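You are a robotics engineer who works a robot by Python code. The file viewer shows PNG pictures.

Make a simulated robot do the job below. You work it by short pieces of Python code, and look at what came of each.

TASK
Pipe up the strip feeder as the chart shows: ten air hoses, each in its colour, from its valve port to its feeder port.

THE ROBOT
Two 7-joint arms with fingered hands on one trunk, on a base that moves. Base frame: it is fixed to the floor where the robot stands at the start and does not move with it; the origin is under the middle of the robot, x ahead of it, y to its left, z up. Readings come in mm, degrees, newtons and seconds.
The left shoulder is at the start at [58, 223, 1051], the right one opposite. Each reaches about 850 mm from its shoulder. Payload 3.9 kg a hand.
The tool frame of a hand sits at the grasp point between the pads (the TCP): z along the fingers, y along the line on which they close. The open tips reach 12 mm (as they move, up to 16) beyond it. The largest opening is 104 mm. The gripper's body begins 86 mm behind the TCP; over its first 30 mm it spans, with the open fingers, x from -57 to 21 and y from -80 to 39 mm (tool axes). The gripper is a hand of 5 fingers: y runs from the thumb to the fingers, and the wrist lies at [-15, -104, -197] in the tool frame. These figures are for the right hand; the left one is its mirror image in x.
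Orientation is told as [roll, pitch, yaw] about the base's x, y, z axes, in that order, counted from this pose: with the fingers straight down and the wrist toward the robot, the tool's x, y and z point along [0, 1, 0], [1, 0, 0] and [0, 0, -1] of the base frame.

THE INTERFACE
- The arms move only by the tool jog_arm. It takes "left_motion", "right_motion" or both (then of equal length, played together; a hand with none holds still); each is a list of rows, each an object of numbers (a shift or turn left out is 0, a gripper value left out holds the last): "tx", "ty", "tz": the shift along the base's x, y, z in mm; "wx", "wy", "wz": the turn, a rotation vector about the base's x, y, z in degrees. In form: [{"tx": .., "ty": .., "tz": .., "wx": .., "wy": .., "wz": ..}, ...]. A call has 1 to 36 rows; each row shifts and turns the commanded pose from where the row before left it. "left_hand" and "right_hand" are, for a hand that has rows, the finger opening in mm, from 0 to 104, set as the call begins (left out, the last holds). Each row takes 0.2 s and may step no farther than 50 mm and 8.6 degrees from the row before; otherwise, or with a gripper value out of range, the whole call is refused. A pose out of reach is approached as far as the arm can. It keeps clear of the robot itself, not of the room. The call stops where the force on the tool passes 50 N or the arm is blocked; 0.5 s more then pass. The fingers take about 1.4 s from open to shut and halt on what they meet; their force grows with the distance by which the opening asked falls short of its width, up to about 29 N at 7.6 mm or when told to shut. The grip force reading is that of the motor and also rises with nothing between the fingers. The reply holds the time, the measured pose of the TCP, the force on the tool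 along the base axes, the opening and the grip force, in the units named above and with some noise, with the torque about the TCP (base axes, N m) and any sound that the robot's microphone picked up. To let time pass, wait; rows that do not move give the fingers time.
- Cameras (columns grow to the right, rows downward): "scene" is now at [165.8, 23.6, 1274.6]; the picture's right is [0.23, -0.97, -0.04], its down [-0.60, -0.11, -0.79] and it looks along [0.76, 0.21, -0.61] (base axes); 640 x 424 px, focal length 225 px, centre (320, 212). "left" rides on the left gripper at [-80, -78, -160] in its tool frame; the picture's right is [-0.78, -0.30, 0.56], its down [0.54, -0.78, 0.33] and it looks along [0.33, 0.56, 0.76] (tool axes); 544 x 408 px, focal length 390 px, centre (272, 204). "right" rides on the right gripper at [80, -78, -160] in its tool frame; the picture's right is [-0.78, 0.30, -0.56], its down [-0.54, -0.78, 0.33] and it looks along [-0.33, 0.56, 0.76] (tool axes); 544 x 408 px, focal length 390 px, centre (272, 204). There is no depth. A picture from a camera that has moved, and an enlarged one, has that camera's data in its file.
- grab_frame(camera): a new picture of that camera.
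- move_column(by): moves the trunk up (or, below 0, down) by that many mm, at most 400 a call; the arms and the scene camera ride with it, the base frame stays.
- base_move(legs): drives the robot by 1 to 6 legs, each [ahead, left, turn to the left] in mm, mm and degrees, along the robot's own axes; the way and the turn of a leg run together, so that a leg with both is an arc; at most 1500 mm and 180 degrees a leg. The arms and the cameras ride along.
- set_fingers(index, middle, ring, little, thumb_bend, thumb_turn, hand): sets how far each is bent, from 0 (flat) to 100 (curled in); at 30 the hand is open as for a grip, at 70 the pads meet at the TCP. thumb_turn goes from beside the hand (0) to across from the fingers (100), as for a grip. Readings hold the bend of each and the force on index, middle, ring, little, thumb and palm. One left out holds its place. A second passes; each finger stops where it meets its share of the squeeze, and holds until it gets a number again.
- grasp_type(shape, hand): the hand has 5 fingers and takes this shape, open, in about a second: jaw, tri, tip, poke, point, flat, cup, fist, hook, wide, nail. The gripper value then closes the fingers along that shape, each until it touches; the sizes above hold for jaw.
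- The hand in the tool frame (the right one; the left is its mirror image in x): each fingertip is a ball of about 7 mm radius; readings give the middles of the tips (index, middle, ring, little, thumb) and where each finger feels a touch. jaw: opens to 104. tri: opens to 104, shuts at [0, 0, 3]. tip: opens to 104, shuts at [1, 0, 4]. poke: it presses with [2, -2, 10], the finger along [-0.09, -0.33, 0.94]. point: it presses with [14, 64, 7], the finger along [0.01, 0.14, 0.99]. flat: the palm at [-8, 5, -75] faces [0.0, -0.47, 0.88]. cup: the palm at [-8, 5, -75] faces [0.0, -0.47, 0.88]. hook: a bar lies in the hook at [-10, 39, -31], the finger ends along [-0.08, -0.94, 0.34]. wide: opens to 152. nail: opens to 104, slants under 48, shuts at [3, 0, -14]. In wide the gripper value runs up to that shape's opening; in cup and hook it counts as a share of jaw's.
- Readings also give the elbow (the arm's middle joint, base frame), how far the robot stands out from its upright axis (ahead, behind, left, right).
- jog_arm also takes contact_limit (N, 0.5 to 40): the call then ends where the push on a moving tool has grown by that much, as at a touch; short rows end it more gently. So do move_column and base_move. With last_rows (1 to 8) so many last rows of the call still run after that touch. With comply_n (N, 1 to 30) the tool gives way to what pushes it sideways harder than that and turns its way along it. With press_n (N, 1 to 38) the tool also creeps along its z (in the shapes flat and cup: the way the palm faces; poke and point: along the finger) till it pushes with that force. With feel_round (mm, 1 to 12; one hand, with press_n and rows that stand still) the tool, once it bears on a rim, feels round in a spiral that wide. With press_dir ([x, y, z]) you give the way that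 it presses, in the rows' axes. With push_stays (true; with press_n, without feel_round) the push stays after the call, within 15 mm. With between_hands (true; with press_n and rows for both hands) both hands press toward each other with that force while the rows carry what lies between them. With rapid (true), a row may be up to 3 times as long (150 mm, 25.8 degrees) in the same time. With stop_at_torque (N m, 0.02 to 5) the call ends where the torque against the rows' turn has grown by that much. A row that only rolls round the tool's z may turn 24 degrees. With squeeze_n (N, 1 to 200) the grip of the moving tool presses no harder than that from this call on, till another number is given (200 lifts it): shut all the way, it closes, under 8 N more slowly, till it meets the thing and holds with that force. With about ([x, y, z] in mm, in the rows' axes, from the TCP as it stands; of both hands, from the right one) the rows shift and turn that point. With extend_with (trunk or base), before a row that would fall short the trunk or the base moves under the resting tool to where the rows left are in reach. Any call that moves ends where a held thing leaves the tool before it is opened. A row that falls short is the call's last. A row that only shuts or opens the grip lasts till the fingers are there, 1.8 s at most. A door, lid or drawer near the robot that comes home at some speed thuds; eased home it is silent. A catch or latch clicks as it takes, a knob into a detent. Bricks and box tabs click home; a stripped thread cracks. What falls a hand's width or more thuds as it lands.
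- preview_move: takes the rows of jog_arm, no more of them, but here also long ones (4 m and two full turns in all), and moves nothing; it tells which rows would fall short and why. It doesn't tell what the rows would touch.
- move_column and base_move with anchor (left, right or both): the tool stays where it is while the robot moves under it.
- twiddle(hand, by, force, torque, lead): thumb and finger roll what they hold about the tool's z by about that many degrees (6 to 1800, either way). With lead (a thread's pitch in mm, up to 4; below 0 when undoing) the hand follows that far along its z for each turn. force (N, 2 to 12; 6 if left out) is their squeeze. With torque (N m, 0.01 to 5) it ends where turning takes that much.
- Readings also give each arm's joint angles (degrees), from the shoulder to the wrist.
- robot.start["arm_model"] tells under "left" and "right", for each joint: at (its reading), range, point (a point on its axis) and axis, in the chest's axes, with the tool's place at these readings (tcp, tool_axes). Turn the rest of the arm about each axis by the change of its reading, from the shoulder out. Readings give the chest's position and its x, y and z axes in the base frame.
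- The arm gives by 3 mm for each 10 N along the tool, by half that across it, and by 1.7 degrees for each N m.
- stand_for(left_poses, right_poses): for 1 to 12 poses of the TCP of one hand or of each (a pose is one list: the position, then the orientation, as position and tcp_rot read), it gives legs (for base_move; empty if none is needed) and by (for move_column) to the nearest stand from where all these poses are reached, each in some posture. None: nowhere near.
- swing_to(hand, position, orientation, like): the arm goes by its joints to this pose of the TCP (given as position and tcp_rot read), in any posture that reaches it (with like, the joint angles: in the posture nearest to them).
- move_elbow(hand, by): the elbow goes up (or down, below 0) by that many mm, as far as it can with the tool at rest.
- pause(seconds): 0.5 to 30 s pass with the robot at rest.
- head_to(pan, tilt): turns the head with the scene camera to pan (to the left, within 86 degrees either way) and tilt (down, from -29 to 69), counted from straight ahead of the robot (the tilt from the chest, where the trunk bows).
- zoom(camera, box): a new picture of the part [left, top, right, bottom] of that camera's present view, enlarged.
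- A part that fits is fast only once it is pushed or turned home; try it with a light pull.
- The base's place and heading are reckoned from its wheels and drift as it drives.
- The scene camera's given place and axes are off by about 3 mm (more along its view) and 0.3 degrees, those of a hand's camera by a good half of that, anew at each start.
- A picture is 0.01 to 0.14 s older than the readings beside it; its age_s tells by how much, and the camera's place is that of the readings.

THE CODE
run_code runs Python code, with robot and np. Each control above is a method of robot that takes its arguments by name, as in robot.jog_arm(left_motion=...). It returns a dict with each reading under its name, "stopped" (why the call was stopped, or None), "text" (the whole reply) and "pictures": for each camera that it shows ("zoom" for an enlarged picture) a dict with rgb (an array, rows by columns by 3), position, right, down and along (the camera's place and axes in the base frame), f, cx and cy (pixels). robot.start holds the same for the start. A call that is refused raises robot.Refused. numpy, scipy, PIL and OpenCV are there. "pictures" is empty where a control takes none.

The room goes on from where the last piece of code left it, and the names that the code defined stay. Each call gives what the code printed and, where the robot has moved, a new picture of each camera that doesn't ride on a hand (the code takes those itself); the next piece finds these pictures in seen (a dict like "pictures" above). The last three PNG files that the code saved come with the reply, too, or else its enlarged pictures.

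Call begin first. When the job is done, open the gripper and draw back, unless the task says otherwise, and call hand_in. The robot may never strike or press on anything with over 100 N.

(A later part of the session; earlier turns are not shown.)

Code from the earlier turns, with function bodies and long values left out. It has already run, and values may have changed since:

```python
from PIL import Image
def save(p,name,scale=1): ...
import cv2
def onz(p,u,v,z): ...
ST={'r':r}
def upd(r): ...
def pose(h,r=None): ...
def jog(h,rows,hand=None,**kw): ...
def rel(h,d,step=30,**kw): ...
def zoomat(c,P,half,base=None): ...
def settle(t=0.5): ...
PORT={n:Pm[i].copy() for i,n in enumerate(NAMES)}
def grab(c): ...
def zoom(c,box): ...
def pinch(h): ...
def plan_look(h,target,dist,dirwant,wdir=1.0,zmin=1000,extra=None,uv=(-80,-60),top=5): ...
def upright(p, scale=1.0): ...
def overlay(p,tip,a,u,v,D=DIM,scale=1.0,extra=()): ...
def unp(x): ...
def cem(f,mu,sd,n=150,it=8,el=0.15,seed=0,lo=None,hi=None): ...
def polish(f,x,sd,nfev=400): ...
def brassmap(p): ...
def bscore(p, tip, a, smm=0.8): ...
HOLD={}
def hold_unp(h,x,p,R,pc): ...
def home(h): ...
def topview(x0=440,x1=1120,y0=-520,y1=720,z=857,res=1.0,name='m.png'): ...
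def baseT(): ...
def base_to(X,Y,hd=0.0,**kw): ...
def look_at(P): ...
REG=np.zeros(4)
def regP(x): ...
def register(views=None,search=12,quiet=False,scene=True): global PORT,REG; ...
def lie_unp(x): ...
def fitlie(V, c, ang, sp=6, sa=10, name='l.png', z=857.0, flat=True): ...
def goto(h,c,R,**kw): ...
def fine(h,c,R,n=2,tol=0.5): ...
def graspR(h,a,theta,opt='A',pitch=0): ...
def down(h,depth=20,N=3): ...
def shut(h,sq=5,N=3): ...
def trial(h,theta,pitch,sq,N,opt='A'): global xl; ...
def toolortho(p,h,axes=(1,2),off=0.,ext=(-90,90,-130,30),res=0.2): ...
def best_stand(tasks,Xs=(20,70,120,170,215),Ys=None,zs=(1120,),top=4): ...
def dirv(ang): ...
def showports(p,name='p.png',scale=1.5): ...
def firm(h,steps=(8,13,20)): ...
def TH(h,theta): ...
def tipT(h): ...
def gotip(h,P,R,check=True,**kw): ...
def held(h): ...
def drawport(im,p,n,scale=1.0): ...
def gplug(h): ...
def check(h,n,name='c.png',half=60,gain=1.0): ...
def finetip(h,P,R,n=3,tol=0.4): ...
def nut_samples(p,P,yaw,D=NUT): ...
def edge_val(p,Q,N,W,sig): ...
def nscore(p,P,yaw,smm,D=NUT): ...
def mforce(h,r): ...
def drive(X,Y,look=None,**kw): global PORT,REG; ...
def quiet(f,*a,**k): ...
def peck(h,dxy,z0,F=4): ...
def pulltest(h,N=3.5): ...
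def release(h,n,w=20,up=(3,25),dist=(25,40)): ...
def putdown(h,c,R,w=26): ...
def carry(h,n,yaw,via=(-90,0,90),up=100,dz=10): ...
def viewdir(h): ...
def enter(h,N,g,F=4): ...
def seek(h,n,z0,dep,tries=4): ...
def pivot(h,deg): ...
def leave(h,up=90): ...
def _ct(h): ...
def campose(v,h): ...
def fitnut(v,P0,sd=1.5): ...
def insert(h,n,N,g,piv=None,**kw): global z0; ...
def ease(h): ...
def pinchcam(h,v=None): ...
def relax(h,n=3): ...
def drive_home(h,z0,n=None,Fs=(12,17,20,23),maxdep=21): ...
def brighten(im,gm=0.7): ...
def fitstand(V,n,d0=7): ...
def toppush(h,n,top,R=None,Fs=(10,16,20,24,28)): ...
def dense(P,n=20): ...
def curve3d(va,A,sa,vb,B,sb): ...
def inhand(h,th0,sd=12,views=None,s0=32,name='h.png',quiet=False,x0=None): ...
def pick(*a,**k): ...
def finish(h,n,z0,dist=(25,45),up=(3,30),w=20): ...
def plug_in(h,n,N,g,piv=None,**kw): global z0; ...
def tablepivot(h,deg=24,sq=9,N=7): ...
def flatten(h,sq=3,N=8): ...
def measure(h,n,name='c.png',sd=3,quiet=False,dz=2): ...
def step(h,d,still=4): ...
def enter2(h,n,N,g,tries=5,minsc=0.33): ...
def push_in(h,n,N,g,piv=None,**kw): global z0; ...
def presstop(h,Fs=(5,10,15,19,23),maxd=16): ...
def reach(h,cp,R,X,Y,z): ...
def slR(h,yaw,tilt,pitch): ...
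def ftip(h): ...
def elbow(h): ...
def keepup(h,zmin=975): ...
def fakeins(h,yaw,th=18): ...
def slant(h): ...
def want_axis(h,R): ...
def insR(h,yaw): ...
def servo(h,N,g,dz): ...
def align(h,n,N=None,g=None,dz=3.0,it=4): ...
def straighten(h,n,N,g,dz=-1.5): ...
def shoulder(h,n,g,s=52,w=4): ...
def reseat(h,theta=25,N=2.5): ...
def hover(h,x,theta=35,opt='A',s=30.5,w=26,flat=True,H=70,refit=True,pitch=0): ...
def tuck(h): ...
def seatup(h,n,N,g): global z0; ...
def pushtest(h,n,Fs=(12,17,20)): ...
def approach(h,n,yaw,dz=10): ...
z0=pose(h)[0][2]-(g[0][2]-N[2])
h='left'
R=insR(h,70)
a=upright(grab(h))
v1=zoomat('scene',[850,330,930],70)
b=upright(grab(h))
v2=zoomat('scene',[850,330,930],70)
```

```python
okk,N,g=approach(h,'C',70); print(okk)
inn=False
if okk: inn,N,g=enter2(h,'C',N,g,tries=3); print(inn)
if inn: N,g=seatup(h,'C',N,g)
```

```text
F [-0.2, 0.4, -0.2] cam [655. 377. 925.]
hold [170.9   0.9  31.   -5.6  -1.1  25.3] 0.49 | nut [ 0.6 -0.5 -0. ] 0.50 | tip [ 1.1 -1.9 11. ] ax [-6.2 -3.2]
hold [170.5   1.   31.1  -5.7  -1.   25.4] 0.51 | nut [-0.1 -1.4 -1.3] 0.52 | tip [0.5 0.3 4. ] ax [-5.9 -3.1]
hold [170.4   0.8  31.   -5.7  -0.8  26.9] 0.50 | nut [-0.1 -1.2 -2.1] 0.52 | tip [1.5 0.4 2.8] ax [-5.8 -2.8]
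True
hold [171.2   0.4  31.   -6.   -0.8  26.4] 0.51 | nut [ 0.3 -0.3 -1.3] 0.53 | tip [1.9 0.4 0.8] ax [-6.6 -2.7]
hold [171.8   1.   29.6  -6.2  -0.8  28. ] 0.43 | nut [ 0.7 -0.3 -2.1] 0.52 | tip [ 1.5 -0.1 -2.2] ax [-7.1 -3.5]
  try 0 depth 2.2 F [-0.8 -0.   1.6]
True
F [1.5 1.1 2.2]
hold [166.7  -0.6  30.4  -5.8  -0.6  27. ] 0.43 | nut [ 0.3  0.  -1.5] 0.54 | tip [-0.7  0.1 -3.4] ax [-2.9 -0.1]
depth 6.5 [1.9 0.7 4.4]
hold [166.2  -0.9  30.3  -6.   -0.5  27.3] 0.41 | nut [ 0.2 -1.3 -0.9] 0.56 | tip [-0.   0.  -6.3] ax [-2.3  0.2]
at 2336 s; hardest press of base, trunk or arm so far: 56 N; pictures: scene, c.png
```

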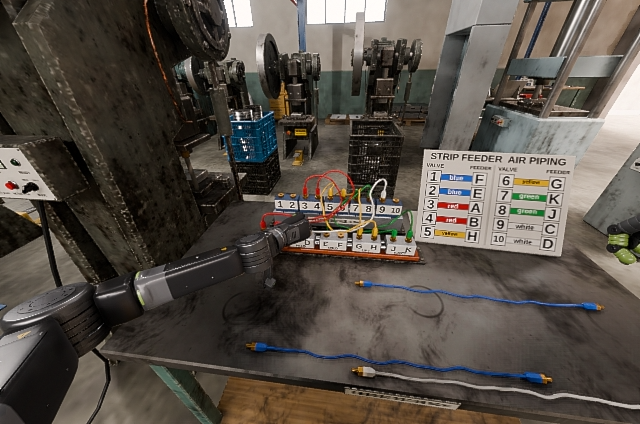

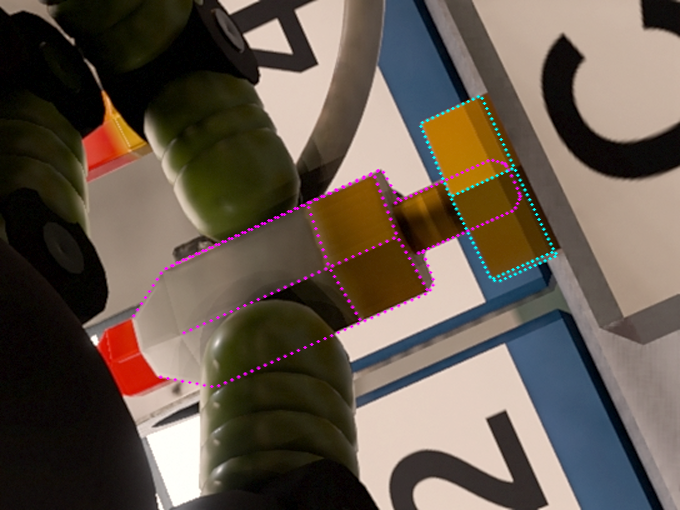

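```python
okp,N,g=pushtest(h,'C'); print(okp)
if okp:
    release(h,'C',w=20,dist=(25,45),up=(3,25)); upright(grab(h)).save('a.png'); save(zoomat('scene',[850,280,930],70),'b.png')
```

```text
push 12 depth 11.0 [ 0.9  1.  11.4] 28.8 29.8
SOUND heard snap
push 17 depth 15.4 [ 0.9  0.9 13.5] 30.7 30.1
snap True
pull [-2.5 -0.7 -6.7] steps 6
hold [160.5   3.1  29.3  -5.9  -0.8  26.9] 0.32 | nut [ 0.3 -0.2 -2.1] 0.56 | tip [  3.7  -0.3 -11.9] ax [ 4.3 -1.5]
True
at 2357 s; hardest press of base, trunk or arm so far: 56 N; pictures: scene, c.png, a.png, b.png
```

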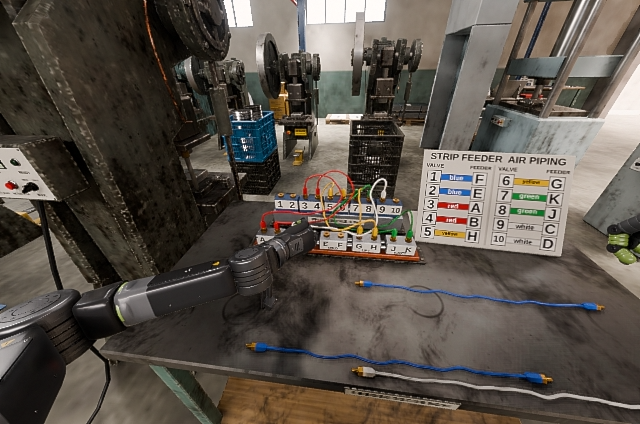

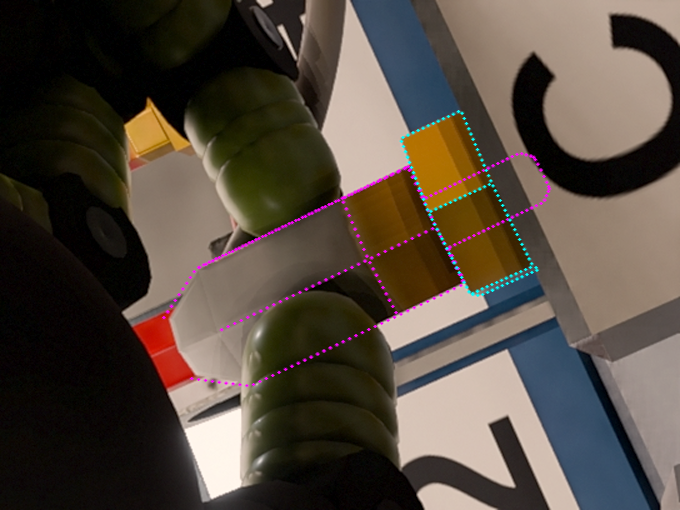

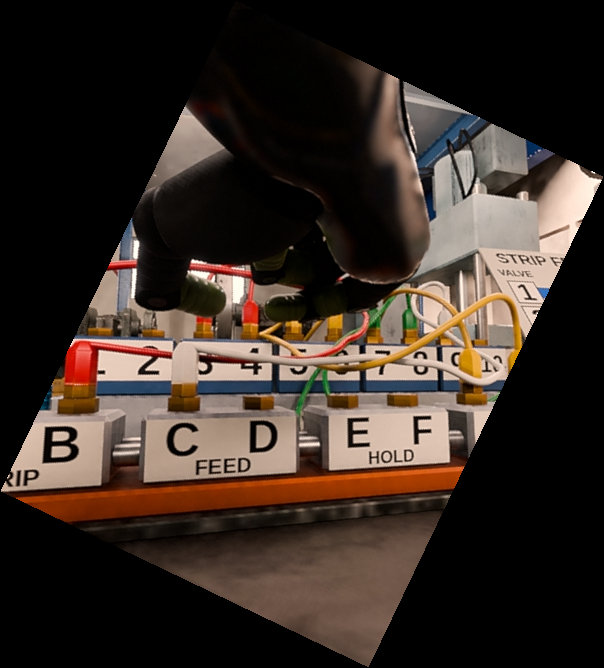

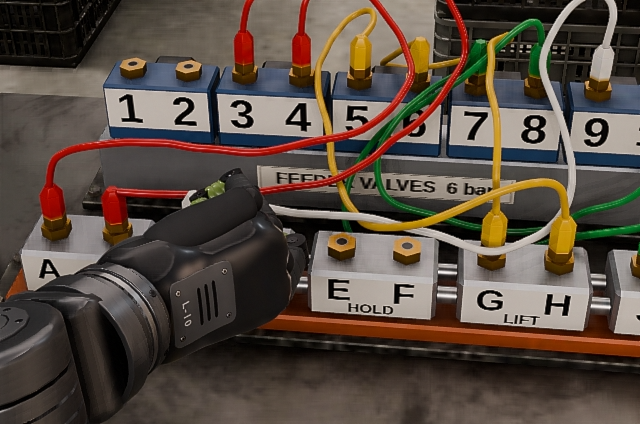

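```python
leave('left'); tuck('right')
best_stand([('left',[513,-385,857],graspR('left',dirv(-88),23))],Xs=(-30,20,70),Ys=(-300,-250,-200),top=4)
look_at([500,-800,950]); settle(); save(grab('scene'),'a.png')
```

```text
(38, 20, -300, 1120, [38], [[66, 15, -75, 103, 29, -77, 91]])
(36, -30, -300, 1120, [36], [[67, 13, -72, 92, 32, -71, 84]])
(32, 70, -300, 1120, [32], [[68, 17, -80, 112, 27, -81, 100]])
(31, 70, -250, 1120, [31], [[70, 8, -83, 105, 27, -82, 102]])
at 2368 s; hardest press of base, trunk or arm so far: 56 N; pictures: scene, a.png
```

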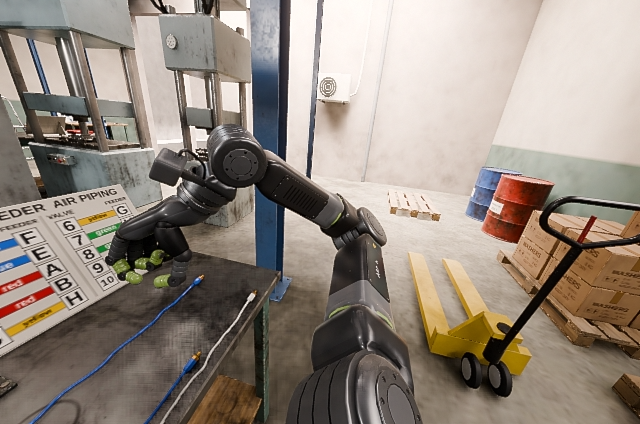

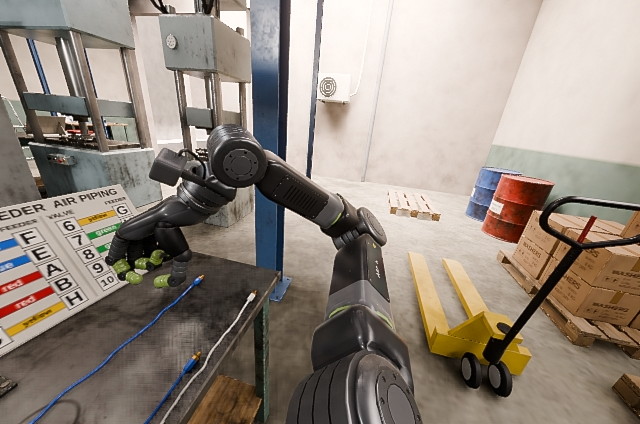

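```python
S=grab('scene')
for nm,uv,z in (('wheel',(468,388),0),('wheel2',(500,395),0),('fork',(432,352),0),('forktip',(410,255),50),('post',(275,300),0),('handle',(545,215),1150),('handle2',(600,245),1150)): print(nm,onz(S,*uv,z).round())
```

```text
wheel [-524. -964.    0.]
wheel2 [-697. -980.    0.]
fork [ -359. -1143.     0.]
forktip [ -331. -2320.    50.]
post [  822. -1219.     0.]
handle [-338. -747. 1150.]
handle2 [-336. -540. 1150.]
at 2368 s; hardest press of base, trunk or arm so far: 56 N; pictures: none, as the robot has not moved
```

```python
reg0=REG.copy()
drive(40,-270,look=[720,-100,880]); d=(REG-reg0)[:2]; print(d)
look_at([560,-330,860]); settle()
h='left'
xl=fitlie([zoomat('scene',[513,-380,857],53)],[513,-380],-88,sp=12)
okp=pick(h,xl[:2],xl[2],theta=25,s=31); print(okp,elbow(h))
```

```text
base [  46.4 -264.4   -0.2]
register 7 [2.56, 33.09, -0.01, 1.64] rms 0.08
[ 1.4 10.2]
lying [ 519.2 -377.6  -88.9  856.9    0.2    3.6] score 0.54
lying [ 519.2 -377.6  -88.5  856.9    0.2    3.5] score 0.54
lying [ 517.4 -379.1  -88.5  857.     0.5   -1.4] score 0.54
w 26.1 F 0.1 ff [0.0, 0.0, 0.0, 0.0, 4.5, 0.0] tcp [ 519.3 -372.3  845.6] f [-0.8  0.2  4.7]
   idx [-3.7, 19.9, -14.8] at [ 539.1 -368.8  860.6]
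   thb [-2.7, -19.8, -14.6] at [ 499.4 -369.   860. ] touch [2.4, -22.3, -8.5] d [-2.6  1.9 -7.7]
w 7.6 F 9.2 ff [7.9, 0.0, 0.0, 0.0, 8.1, 0.0] tcp [ 520.3 -373.6  865.2] f [-0.2 -0.7 -0.2]
   idx [-3.3, 9.4, -12.5] at [ 529.6 -371.   877.9] touch [-4.1, 5.7, -11.1] d [-3.7 -1.4 -0.9]
   thb [-3.7, -14.1, -14.6] at [ 506.1 -371.1  880. ] touch [-4.4, -9.0, -10.8] d [ 5.2 -2.1 -3.1]
inhand left th,ph,s,n,y,roll [158.6   1.4  32.   -3.4  -0.2 -26.5] score 0.53
True [ 386.7   23.7 1006.4]
at 2396 s; hardest press of base, trunk or arm so far: 56 N; pictures: scene, pk.png
```

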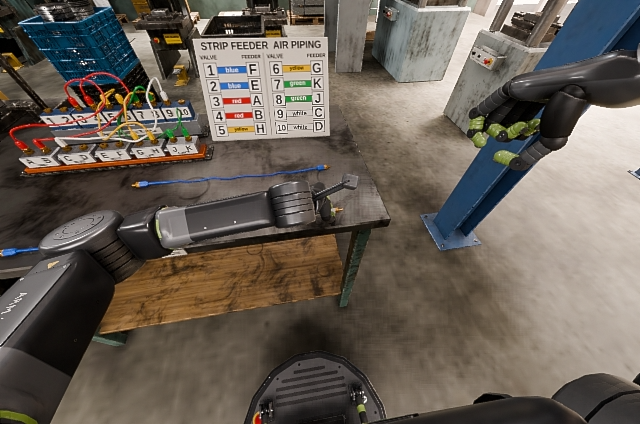

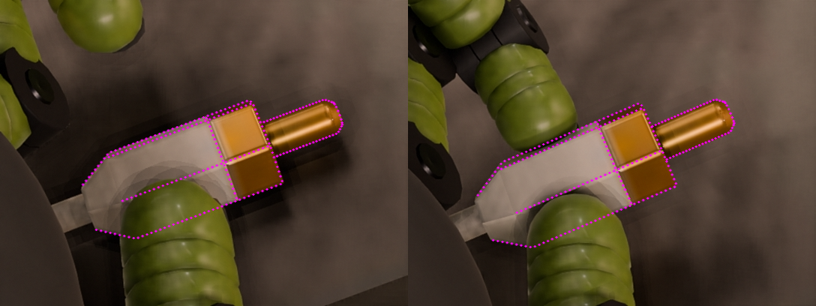

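```python
a=dirv(-90)
goto(h,[515,-340,990],graspR(h,a,30),step=10,astep=3); keepup(h,1050)
goto(h,[510,-270,1120],graspR(h,a,35),step=12,astep=3); goto(h,[505,-140,1250],graspR(h,a,35),step=12,astep=3); print(held(h),elbow(h))
base_to(40,-130); print(held(h),pinch(h))
r=upd(robot.move_column(by=160,contact_limit=4)); print(r['stopped'],held(h),pinch(h))
c=pinch(h); goto(h,[c[0],c[1]+20,1475],pose(h)[1],step=8); look_at([560,100,1000]); settle(2)
save(zoomat('scene',[520,80,900],110),'a.png')
```

```text
True [ 323.9  173.7 1168.1]
base [  40.1 -135.6   -0.1]
True [ 496.8   -9.6 1249.8]
None True [ 497.2   -9.6 1404.2]
at 2425 s; hardest press of base, trunk or arm so far: 56 N; pictures: scene, a.png
```

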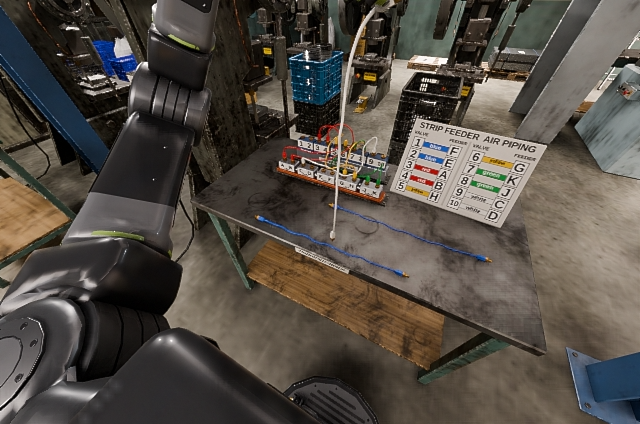

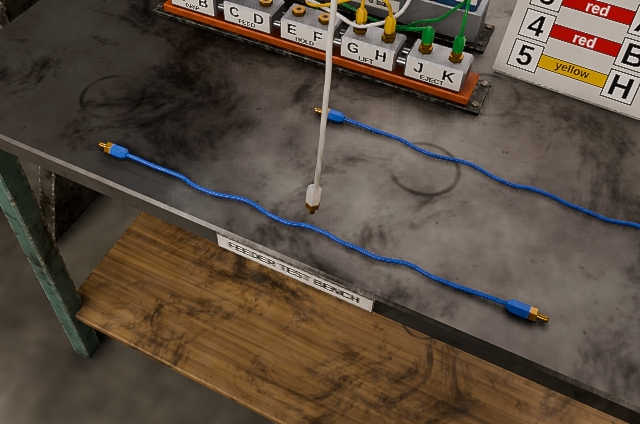

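```python
R=pose(h)[1]
goto(h,[625,90,1475],R,step=10); base_to(60,180); settle(2); print(held(h),pinch(h))
c=pinch(h); goto(h,[640,c[1],1440],R,step=6); goto(h,[640,c[1]-40,1385],R,step=6); goto(h,[640,c[1]-130,1330],R,step=10)
r=upd(robot.move_column(by=-160,anchor='left')); print(r['stopped'],held(h),pinch(h))
look_at([640,350,900]); settle(); v1=zoomat('scene',[630,420,870],90)
goto(h,[640,110,1270],R,step=10); settle(); v2=zoomat('scene',[630,420,870],90)
inhand(h,HOLD[h]['x'][0],x0=HOLD[h]['x'],s0=32,sd=10,name=None)
Image.fromarray(np.hstack([v1['rgb'],v2['rgb']])).save('a.png')
```

```text
base [ 55.4 173.5   0.1]
True [ 644.5  399.8 1474.9]
None True [ 639.   270.1 1331.5]
inhand left th,ph,s,n,y,roll [173.7   1.7  32.6  -4.4  -1.   26.1] score 0.51
at 2456 s; hardest press of base, trunk or arm so far: 56 N; pictures: scene, a.png
```

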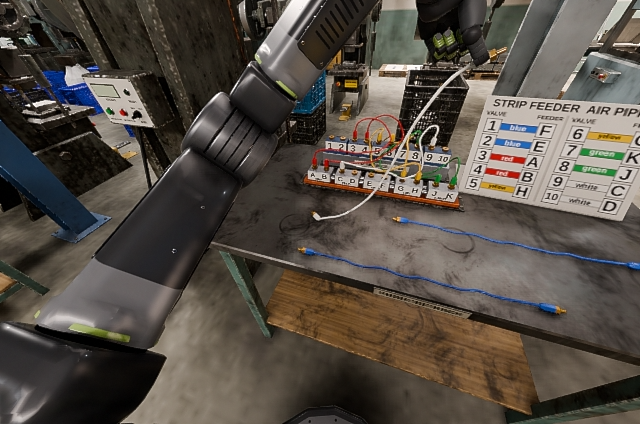

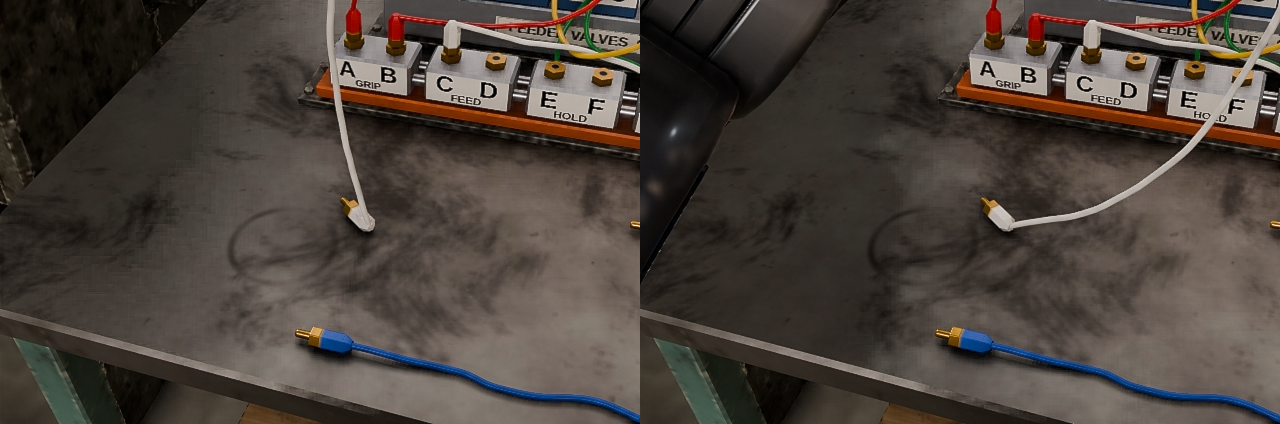

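```python
R=graspR(h,dirv(-90),22)
goto(h,[630,-20,1130],R,step=12,astep=3); base_to(60,-40,anchor='left')
goto(h,[622,-130,1000],R,step=12); keepup(h,1030); goto(h,[620,-200,905],R,step=10); print(elbow(h)); keepup(h,990)
reseat(h,25); look_at([640,200,880]); settle(); save(zoomat('scene',[630,330,870],90),'a.png')
```

```text
base [ 58.7 -34.2  -0.1]
[ 423.3  178.7 1068.1]
w 6.4 F 19.4 ff [17.7, 0.1, 0.0, 0.0, 18.4, 0.0] tcp [ 620.1 -204.   849.1] f [-0.5 -0.3  2.5]
   idx [-2.6, 10.0, -12.4] at [ 630.  -200.9  861.4] touch [-4.3, 4.8, -8.5] d [-5.1 -3.3 -2.8]
   thb [-5.3, -12.7, -15.4] at [ 607.4 -202.6  865.3] touch [-4.4, -8.9, -9.0] d [ 3.8 -1.8 -6.2]
inhand left th,ph,s,n,y,roll [169.8   0.8  32.2  -4.8  -0.5  27.5] score 0.53
at 2479 s; hardest press of base, trunk or arm so far: 56 N; pictures: scene, h.png, a.png
```

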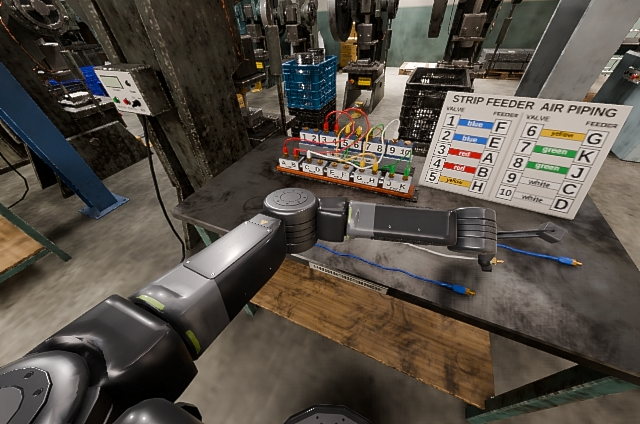

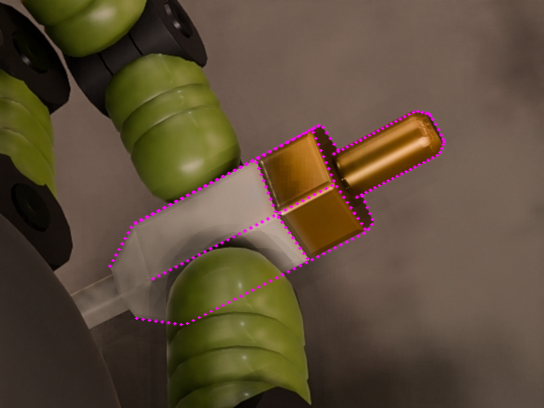

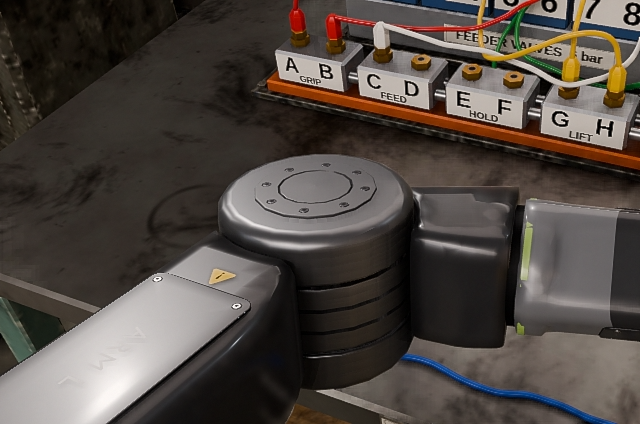

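```python
THMIN=16.
base_to(60,-170); c=pinch(h); R=pose(h)[1]
goto(h,c+[0,40,130],R,step=10); keepup(h,1050)
goto(h,[640,-150,1120],insR(h,55),step=12,astep=4); print(held(h),elbow(h))
drive(150,170,look=[800,250,900]); print(held(h),pinch(h),elbow(h))
quiet(inhand,h,HOLD[h]['x'][0],x0=HOLD[h]['x'],s0=32,sd=8,name=None); print(HOLD[h]['x'],HOLD[h]['score'])
R=insR(h,68); gotip(h,PORT['D']+[-60,-25,70],R,step=10); settle(1)
quiet(inhand,h,HOLD[h]['x'][0],x0=HOLD[h]['x'],s0=32,sd=8,name=None); print(HOLD[h]['x'],HOLD[h]['score'])
save(zoomat('scene',[760,250,920],120),'a.png'); upright(grab(h)).save('b.png')
```

```text
base [  63.5 -165.4    0.5]
True [ 382.1  126.6 1265.1]
base [145.  161.7   0.4]
register 4 [-0.57, 27.17, 0.01, 1.97] rms 0.08
True [ 726.5  182.4 1122. ] [ 465.7  456.7 1265.3]
[170.9   1.8  32.   -4.6  -0.9  27.8] 0.49868651679913373
[171.4   0.5  32.2  -4.5  -0.8  27.6] 0.44940771156793524
at 2500 s; hardest press of base, trunk or arm so far: 56 N; pictures: scene, a.png, b.png
```

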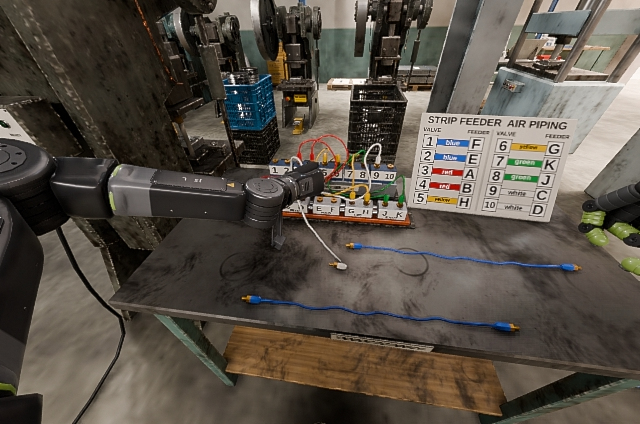

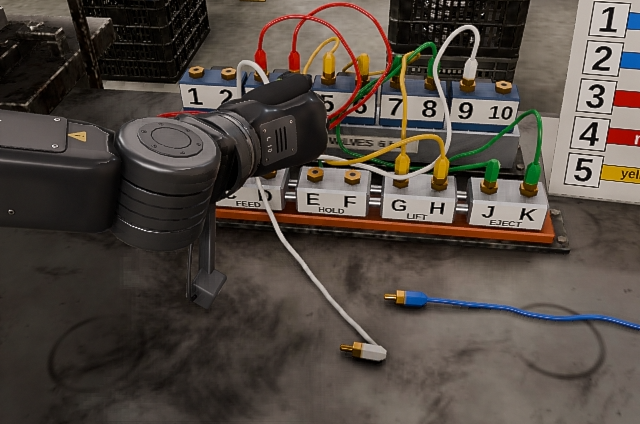

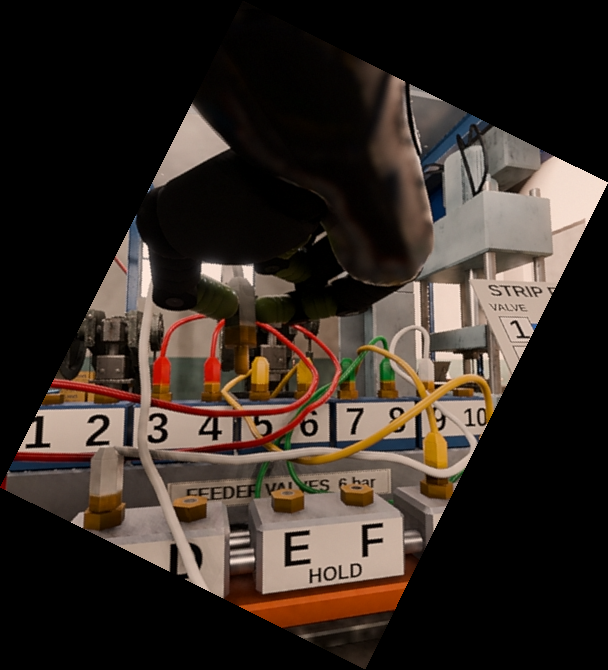

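```python
R=insR(h,68); gotip(h,PORT['D']+[-40,-20,12],R,step=6,contact_limit=4); settle(); a=upright(grab(h))
gotip(h,PORT['D']+[0,-8,10],R,step=5,contact_limit=4); settle(1); b=upright(grab(h)); print(ST['r']['left_force'])
Image.fromarray(np.hstack([np.array(a.resize((600,650))),np.array(b.resize((600,650)))])).save('a.png')
```

```text
[0.2, 0.3, 0.1]
at 2507 s; hardest press of base, trunk or arm so far: 56 N; pictures: scene, a.png
```

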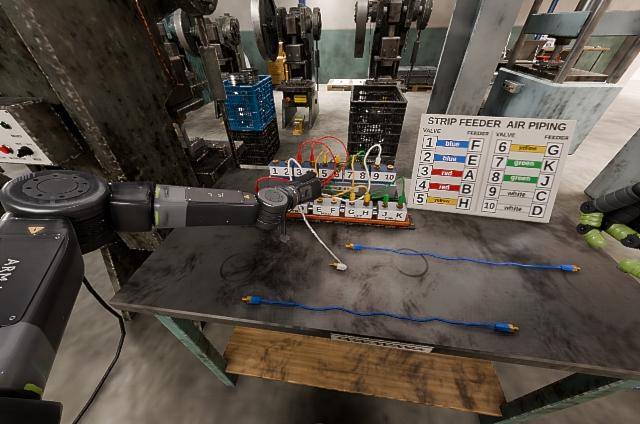

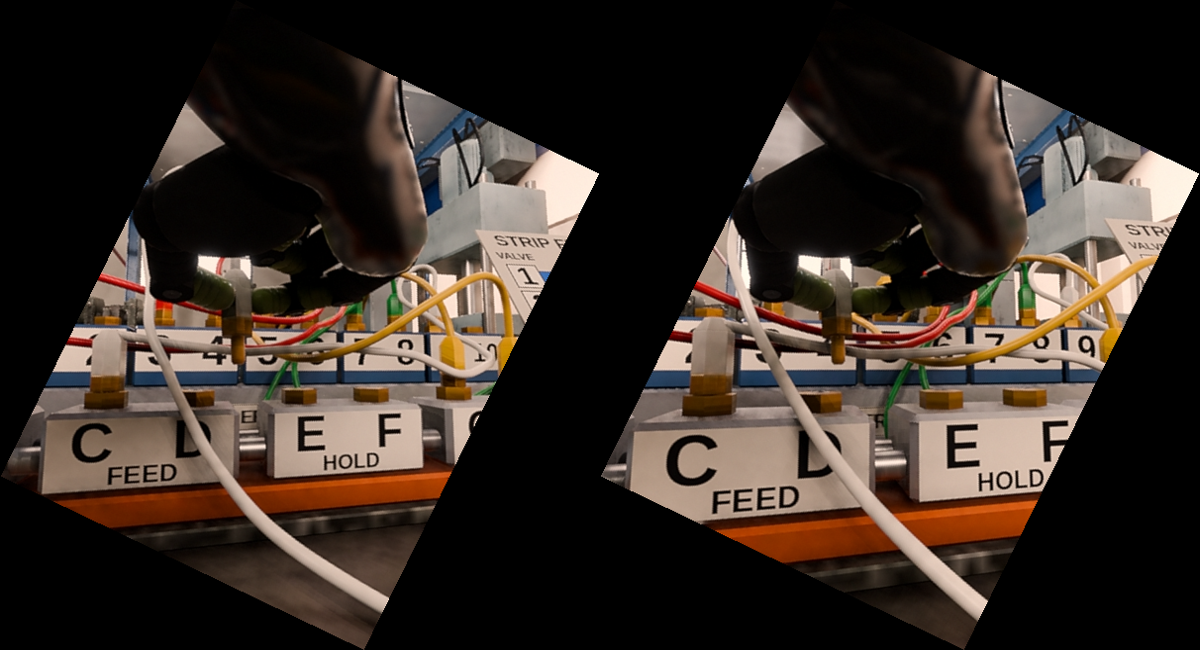

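```python
okk,N,g=approach(h,'D',68); print(okk)
inn=False
if okk: inn,N,g=enter2(h,'D',N,g,tries=3); print(inn)
if inn: N,g=seatup(h,'D',N,g)
```

```text
F [-0.1, 0.1, 0.3] cam [655. 333. 927.]
hold [169.9   1.1  32.1  -5.1  -0.7  25.5] 0.47 | nut [-0.1 -1.3 -1.9] 0.36 | tip [ 1.8 -0.1 13. ] ax [-5.2 -3.1]
hold [170.6   0.5  32.   -5.4  -0.5  25.5] 0.50 | nut [ 0.3  0.3 -1. ] 0.40 | tip [1.6 0.  2.1] ax [-6.  -2.7]
True
hold [170.5  -0.1  31.8  -5.   -0.4  27.4] 0.40 | nut [ 0.5 -1.5 -2.3] 0.42 | tip [-0.4 -0.  -2.1] ax [-6.2 -2.2]
  try 0 depth 2.1 F [-0.3  0.1  1.4]
True
F [1.  0.3 2. ]
hold [160.3   2.5  31.5  -5.1   0.2  22. ] 0.40 | nut [ 0.5 -1.5 -1.6] 0.42 | tip [ 2.8 -0.1 -2.2] ax [ 4.2 -0.8]
depth 2.5 [0.9 1.1 4.3]
hold [160.1   2.   31.4  -4.9   0.3  22.5] 0.38 | nut [ 0.7 -0.6 -1.4] 0.46 | tip [ 2.5 -0.1 -3.7] ax [ 4.5 -0.1]
at 2516 s; hardest press of base, trunk or arm so far: 56 N; pictures: scene, c.png
```

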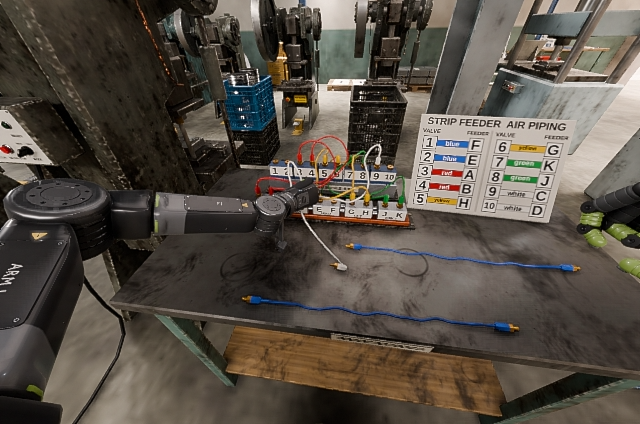

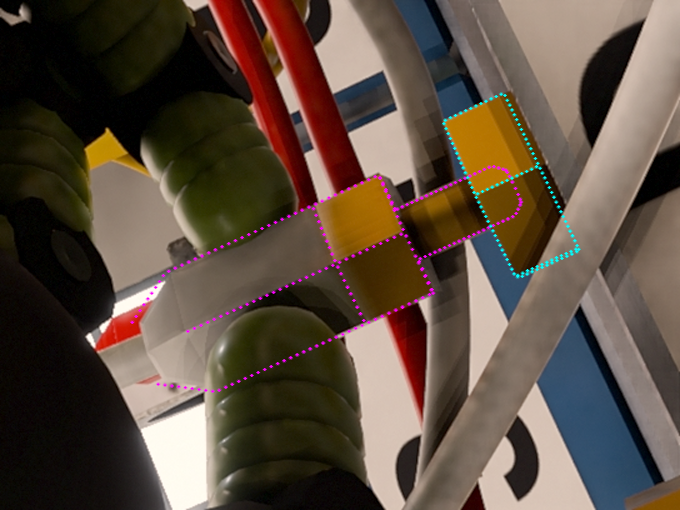

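```python
r=step(h,[1.5,0.3,0]); print(mforce(h,r))
r=jog(h,[{}]*10,press_n=6,press_dir=[0,0,-1]); print('depth',round(z0-pose(h)[0][2],1),mforce(h,r))
N,g=measure(h,'D',sd=6)
```

```text
[-1.4  1.8  2.9]
depth 4.1 [-1.6  1.8  5. ]
hold [160.8   3.   31.2  -4.9  -0.1  22.6] 0.34 | nut [ 0.7 -0.  -0.6] 0.47 | tip [ 2.5 -0.  -5.6] ax [ 4.1 -1.4]
at 2519 s; hardest press of base, trunk or arm so far: 56 N; pictures: scene, c.png
```

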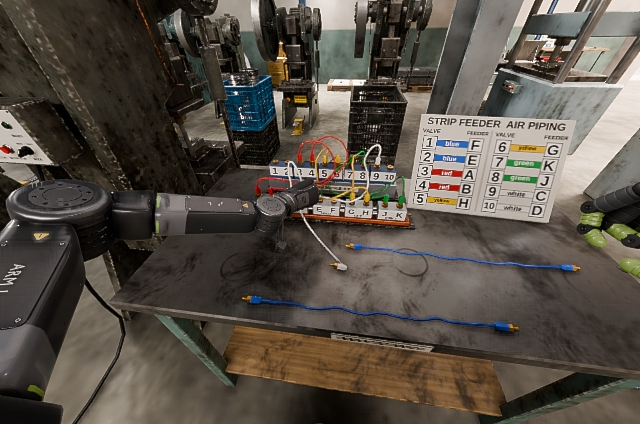

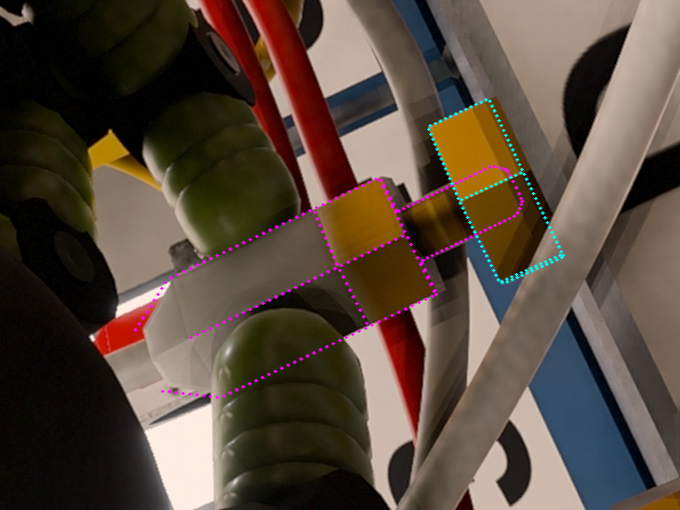

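```python
v=zoomat(h,PORT['D']+[0,0,5],45); save(v,'a.png')
rv_=grab('right')
print(ST['r']['right_joint angles'])
c=plan_look('right',PORT['D']+[0,0,5],330,[0.25,0.75,-0.6],zmin=1080); print([(round(x[0]),x[1],x[2],x[3],x[4].round()) for x in c])
```

```text
[72.0, 78.0, -17.2, 126.6, 103.8, -94.9, 44.7]
[]
at 2519 s; hardest press of base, trunk or arm so far: 56 N; pictures: a.png
```

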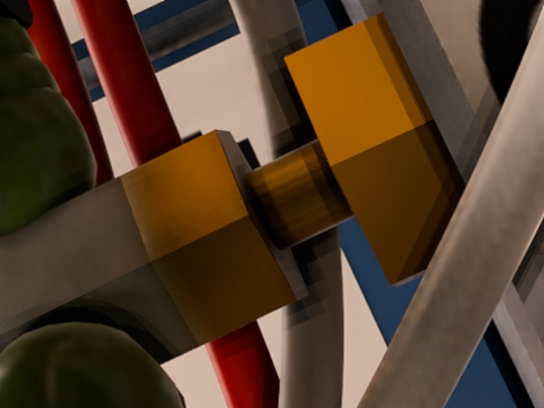

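```python
okp,N,g=pushtest(h,'D'); print(okp)
```

```text
push 12 depth 7.5 [-0.7  0.7 11.4] 27.8 29.3
SOUND heard snap
push 17 depth 14.6 [-0.9  1.  13.1] 29.1 30.1
snap True
pull [-2.9 -0.2 -4.3] steps 6
hold [160.6   4.1  30.7  -5.   -0.   27. ] 0.31 | nut [ 0.3 -1.6 -2. ] 0.48 | tip [  2.4  -0.8 -12. ] ax [ 4.5 -2.1]
True
at 2533 s; hardest press of base, trunk or arm so far: 56 N; pictures: scene, c.png
```

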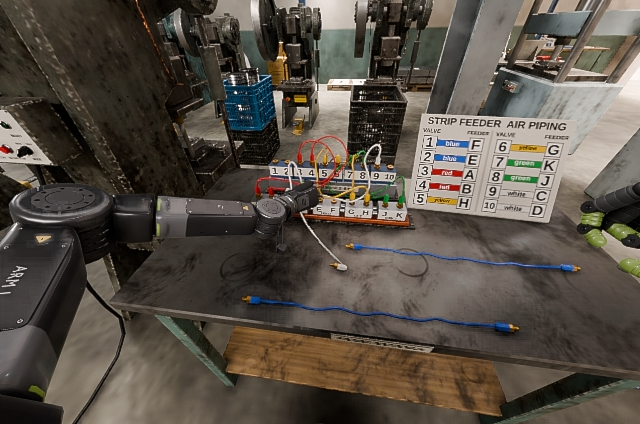

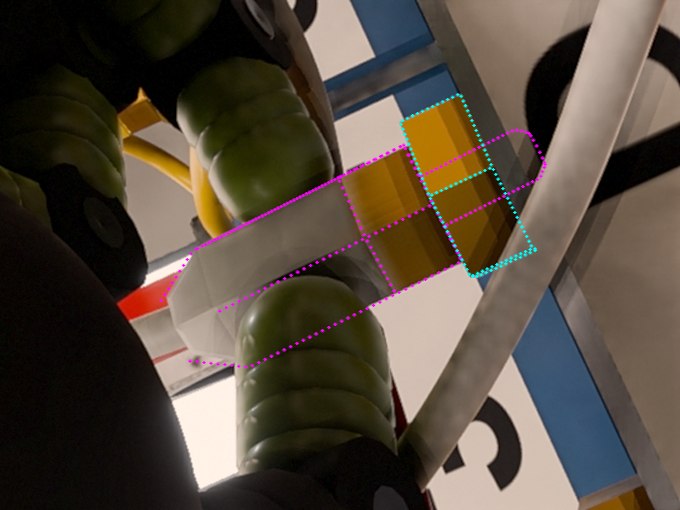

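```python
release(h,'D',w=20,dist=(25,0),up=(3,0)); r=rel(h,[-35,-25,8],step=8,contact_limit=4); settle(); a=upright(grab(h))
r=rel(h,[-25,-10,50],step=10,contact_limit=4); settle(); b=upright(grab(h))
Image.fromarray(np.hstack([np.array(a.resize((600,650))),np.array(b.resize((600,650)))])).save('a.png')
```

```text
at 2544 s; hardest press of base, trunk or arm so far: 56 N; pictures: scene, a.png
```

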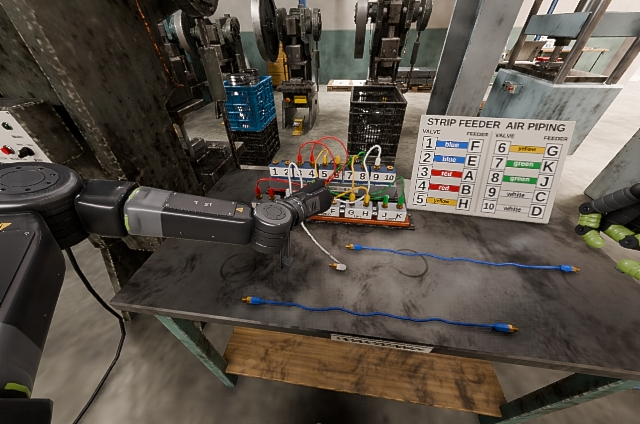

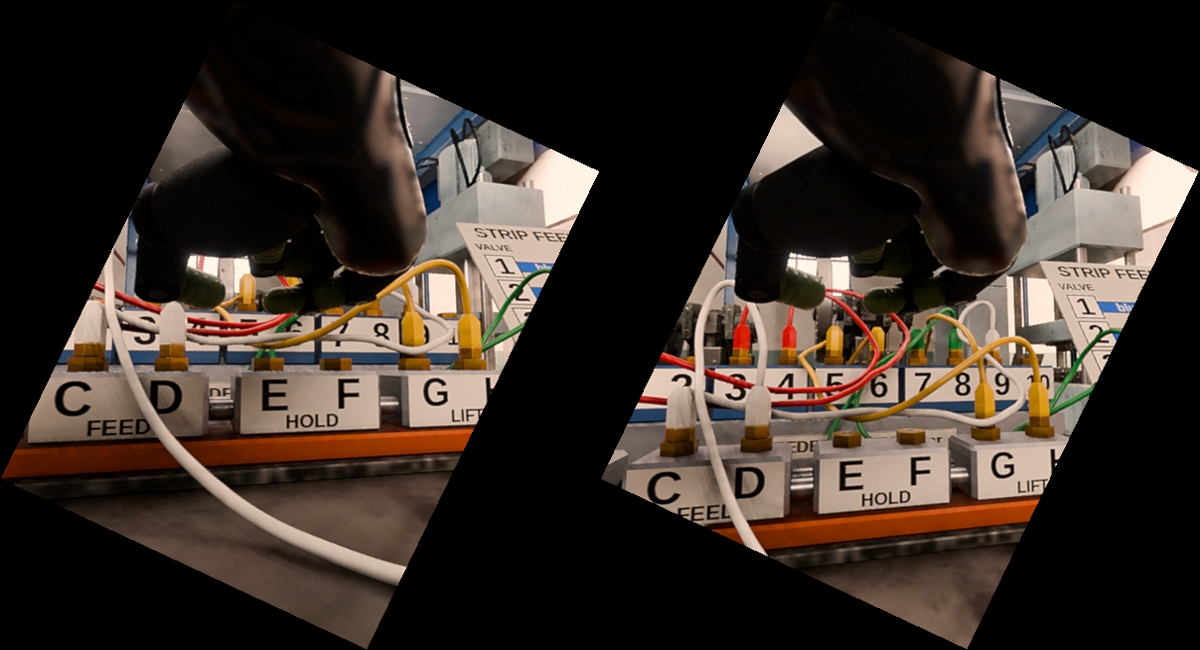

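```python
leave('left'); home('right')
drive(90,230,look=[760,200,880]); look_at([650,200,860]); settle()
S=grab('scene'); xl=fitlie([zoomat('scene',[632,190,857],53)],[632,190],85,sp=14)
h='right'
okp=pick(h,xl[:2],xl[2],theta=25,s=30); print(okp,elbow(h))
```

```text
base [ 91.4 227.5   0.2]
register 7 [0.73, 26.42, -0.0, 1.98] rms 0.11
lying [635.9 189.8  89.1 857.    0.1  -4.2] score 0.50
lying [635.9 189.8  89.  857.    0.   -4.2] score 0.51
lying [633.8 189.9  88.8 857.   -0.1   1.4] score 0.59
w 25.1 F 0.0 ff [0.5, 0.1, 0.1, 0.0, 2.8, 0.0] tcp [635.5 186.  843.7] f [-0.6 -0.6  3.7]
   idx [2.5, 20.2, -14.9] at [655.6 181.4 858.2] touch [-3.1, 19.2, -7.6] d [-1.1 -2.  -9. ]
   thb [1.6, -19.5, -15.3] at [615.9 181.4 858.3] touch [-2.5, -23.1, -7.2] d [-3.6 -0.2 -9.1]
w 3.3 F 9.3 ff [12.5, 0.0, 0.0, 0.0, 12.7, 0.0] tcp [634.9 186.  865.1] f [-0.6 -0.5 -1. ]
   idx [9.1, 7.8, -11.2] at [642.9 189.3 879.1] touch [8.2, 3.5, -11.6] d [-4.3 -0.9 -0. ]
   thb [2.5, -14.0, -15.4] at [620.9 182.1 880.1] touch [3.3, -9.1, -14.4] d [ 4.9  1.  -0.6]
inhand right th,ph,s,n,y,roll [36.1 -9.9 28.6  2.6  0.3 -1.8] score 0.41
True [ 387.9 -175.  1025.3]
at 2577 s; hardest press of base, trunk or arm so far: 56 N; pictures: scene, pk.png
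```

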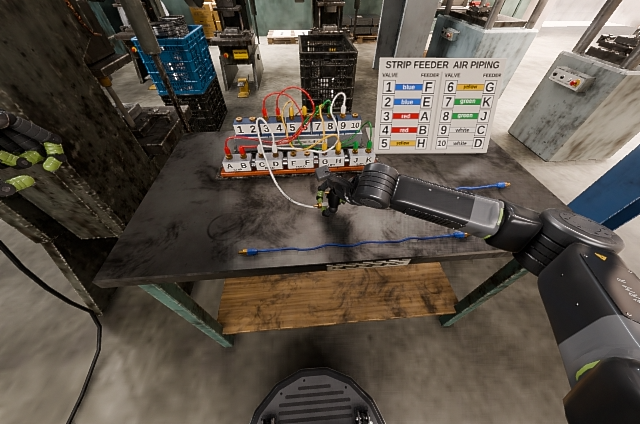

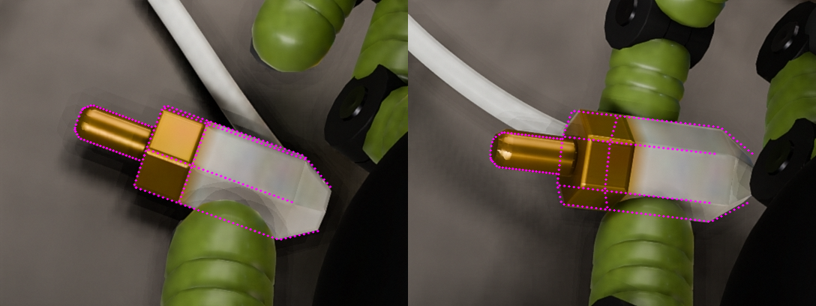

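```python
tuck('left'); c=pinch(h); R=graspR(h,dirv(105),25)
goto(h,[620,210,930],R,step=8,astep=3); keepup(h,1030)
base_to(90,520); print(held(h),pinch(h)); c=pinch(h)
putdown(h,[c[0],c[1]+30],R); rel(h,[-20,-60,110],step=20)
look_at([680,480,860]); settle(); save(zoomat('scene',[680,470,860],90),'a.png')
```

```text
base [ 91.2 514.1   0.3]
True [616.6 496.9 933.1]
w 3.0 F 11.1 ff [19.9, 0.0, 0.0, 0.0, 17.2, 0.0] tcp [615.6 531.1 845. ] f [0.1 1.5 2.1]
   idx [3.1, 7.9, -10.3] at [623.7 531.6 855.7] touch [3.1, 4.6, -10.3] d [-3.2 -0.9 -0. ]
   thb [3.6, -13.4, -15.2] at [603.5 524.5 860.3] touch [2.9, -8.7, -13.1] d [ 4.5  1.5 -2.2]
at 2596 s; hardest press of base, trunk or arm so far: 56 N; pictures: scene, a.png
```

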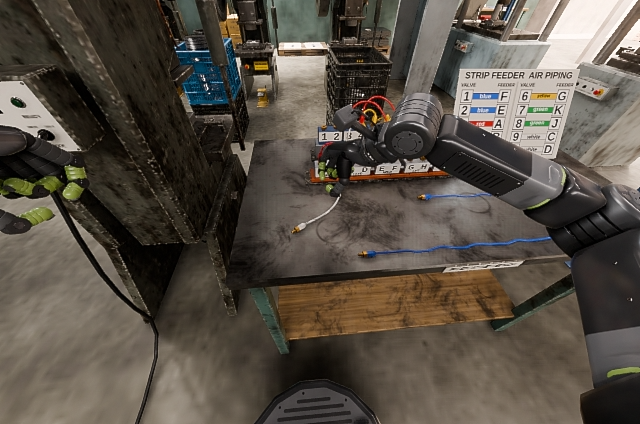

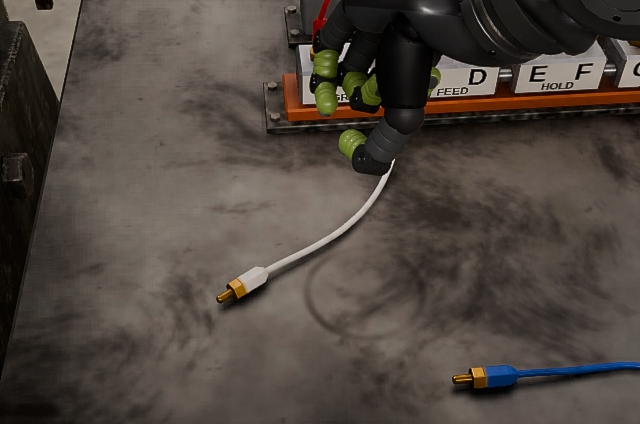

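```python
v=zoomat('scene',[680,470,860],90); A=onz(v,218,300,857); B=onz(v,268,272,857); c=(A+B)/2; ang=np.degrees(np.arctan2(*(A-B)[1::-1])); print(c,ang)
okp=pick(h,c[:2],ang,theta=25,s=32); print(okp,elbow(h))
```

```text
[607.3 533.6 857. ] 123.59823683960572
lying [606.9 535.  126.  857.    0.   -0.5] score 0.54
lying [605.3 534.3 126.4 857.1   0.4   3.4] score 0.58
w 25.1 F 0.1 ff [1.8, 0.0, 0.0, 0.0, 1.9, 0.0] tcp [610.3 528.4 843.4] f [-0.7 -0.2  3.8]
   idx [2.6, 19.4, -13.9] at [628.  537.1 857.1] touch [-2.6, 18.6, -8.1] d [ 0.7 -2.3 -7.5]
   thb [3.2, -20.3, -15.3] at [596.2 513.3 858.6] touch [-2.4, -22.7, -6.3] d [ -1.2  -2.4 -10.5]
w 8.7 F 9.3 ff [7.4, 0.0, 0.1, 0.1, 7.6, 0.0] tcp [611.2 529.3 863.6] f [-0.2 -0.5 -0.9]
   idx [4.1, 11.3, -14.0] at [621.7 534.3 878. ] touch [3.5, 5.9, -12.2] d [-4.5 -3.  -1.9]
   thb [3.0, -14.5, -15.1] at [601.8 517.7 878.6] touch [4.1, -9.1, -12.6] d [ 3.1  4.9 -1.8]
inhand right th,ph,s,n,y,roll [20.3 -2.1 32.9  4.3 -1.8 26.2] score 0.55
True [ 404.6  142.9 1015.2]
at 2612 s; hardest press of base, trunk or arm so far: 56 N; pictures: scene, pk.png
```

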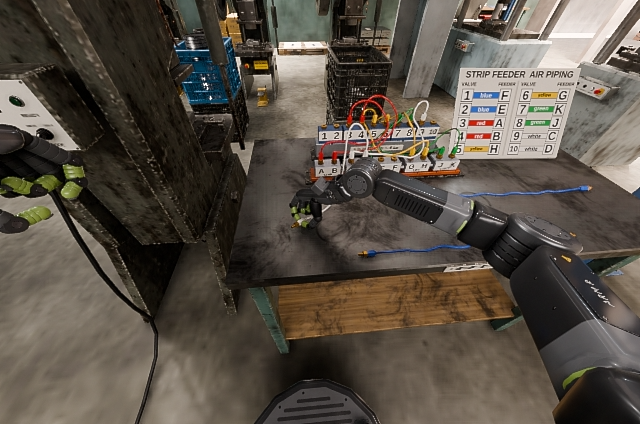

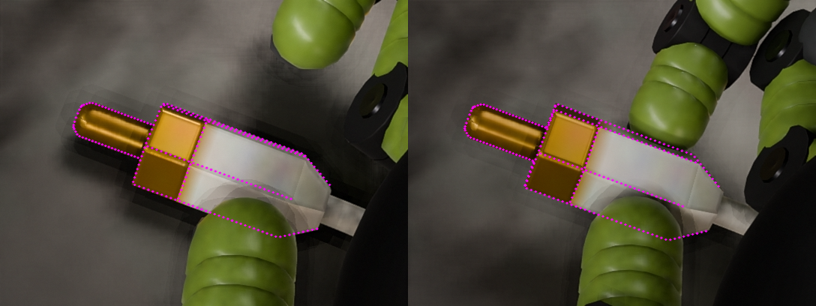

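```python
THMIN=14.
va=zoom('scene',[430,40,600,170])
c=pinch(h); R=pose(h)[1]
goto(h,c+[20,-20,140],R,step=10); keepup(h,1060)
goto(h,[680,420,1270],insR(h,55),step=12,astep=4); print(held(h),elbow(h))
drive(208,160,look=[900,60,980]); print(held(h),pinch(h),elbow(h))
vb=zoomat('scene',[960,-40,1000],85)
Image.fromarray(np.hstack([cv2.resize(va['rgb'],(int(va['rgb'].shape[1]*424/va['rgb'].shape[0]),424)),vb['rgb']])).save('a.png'); print(va['rgb'].shape,vb['rgb'].shape)
```

```text
True [ 390.   153.6 1256.1]
base [206.5 164.8   0.2]
register 5 [-0.25, 29.53, -0.0, 2.04] rms 0.09
True [ 792.4   68.7 1268.5] [ 503.1 -198.  1257.6]
(424, 640, 3) (424, 640, 3)
at 2625 s; hardest press of base, trunk or arm so far: 56 N; pictures: scene, a.png
```

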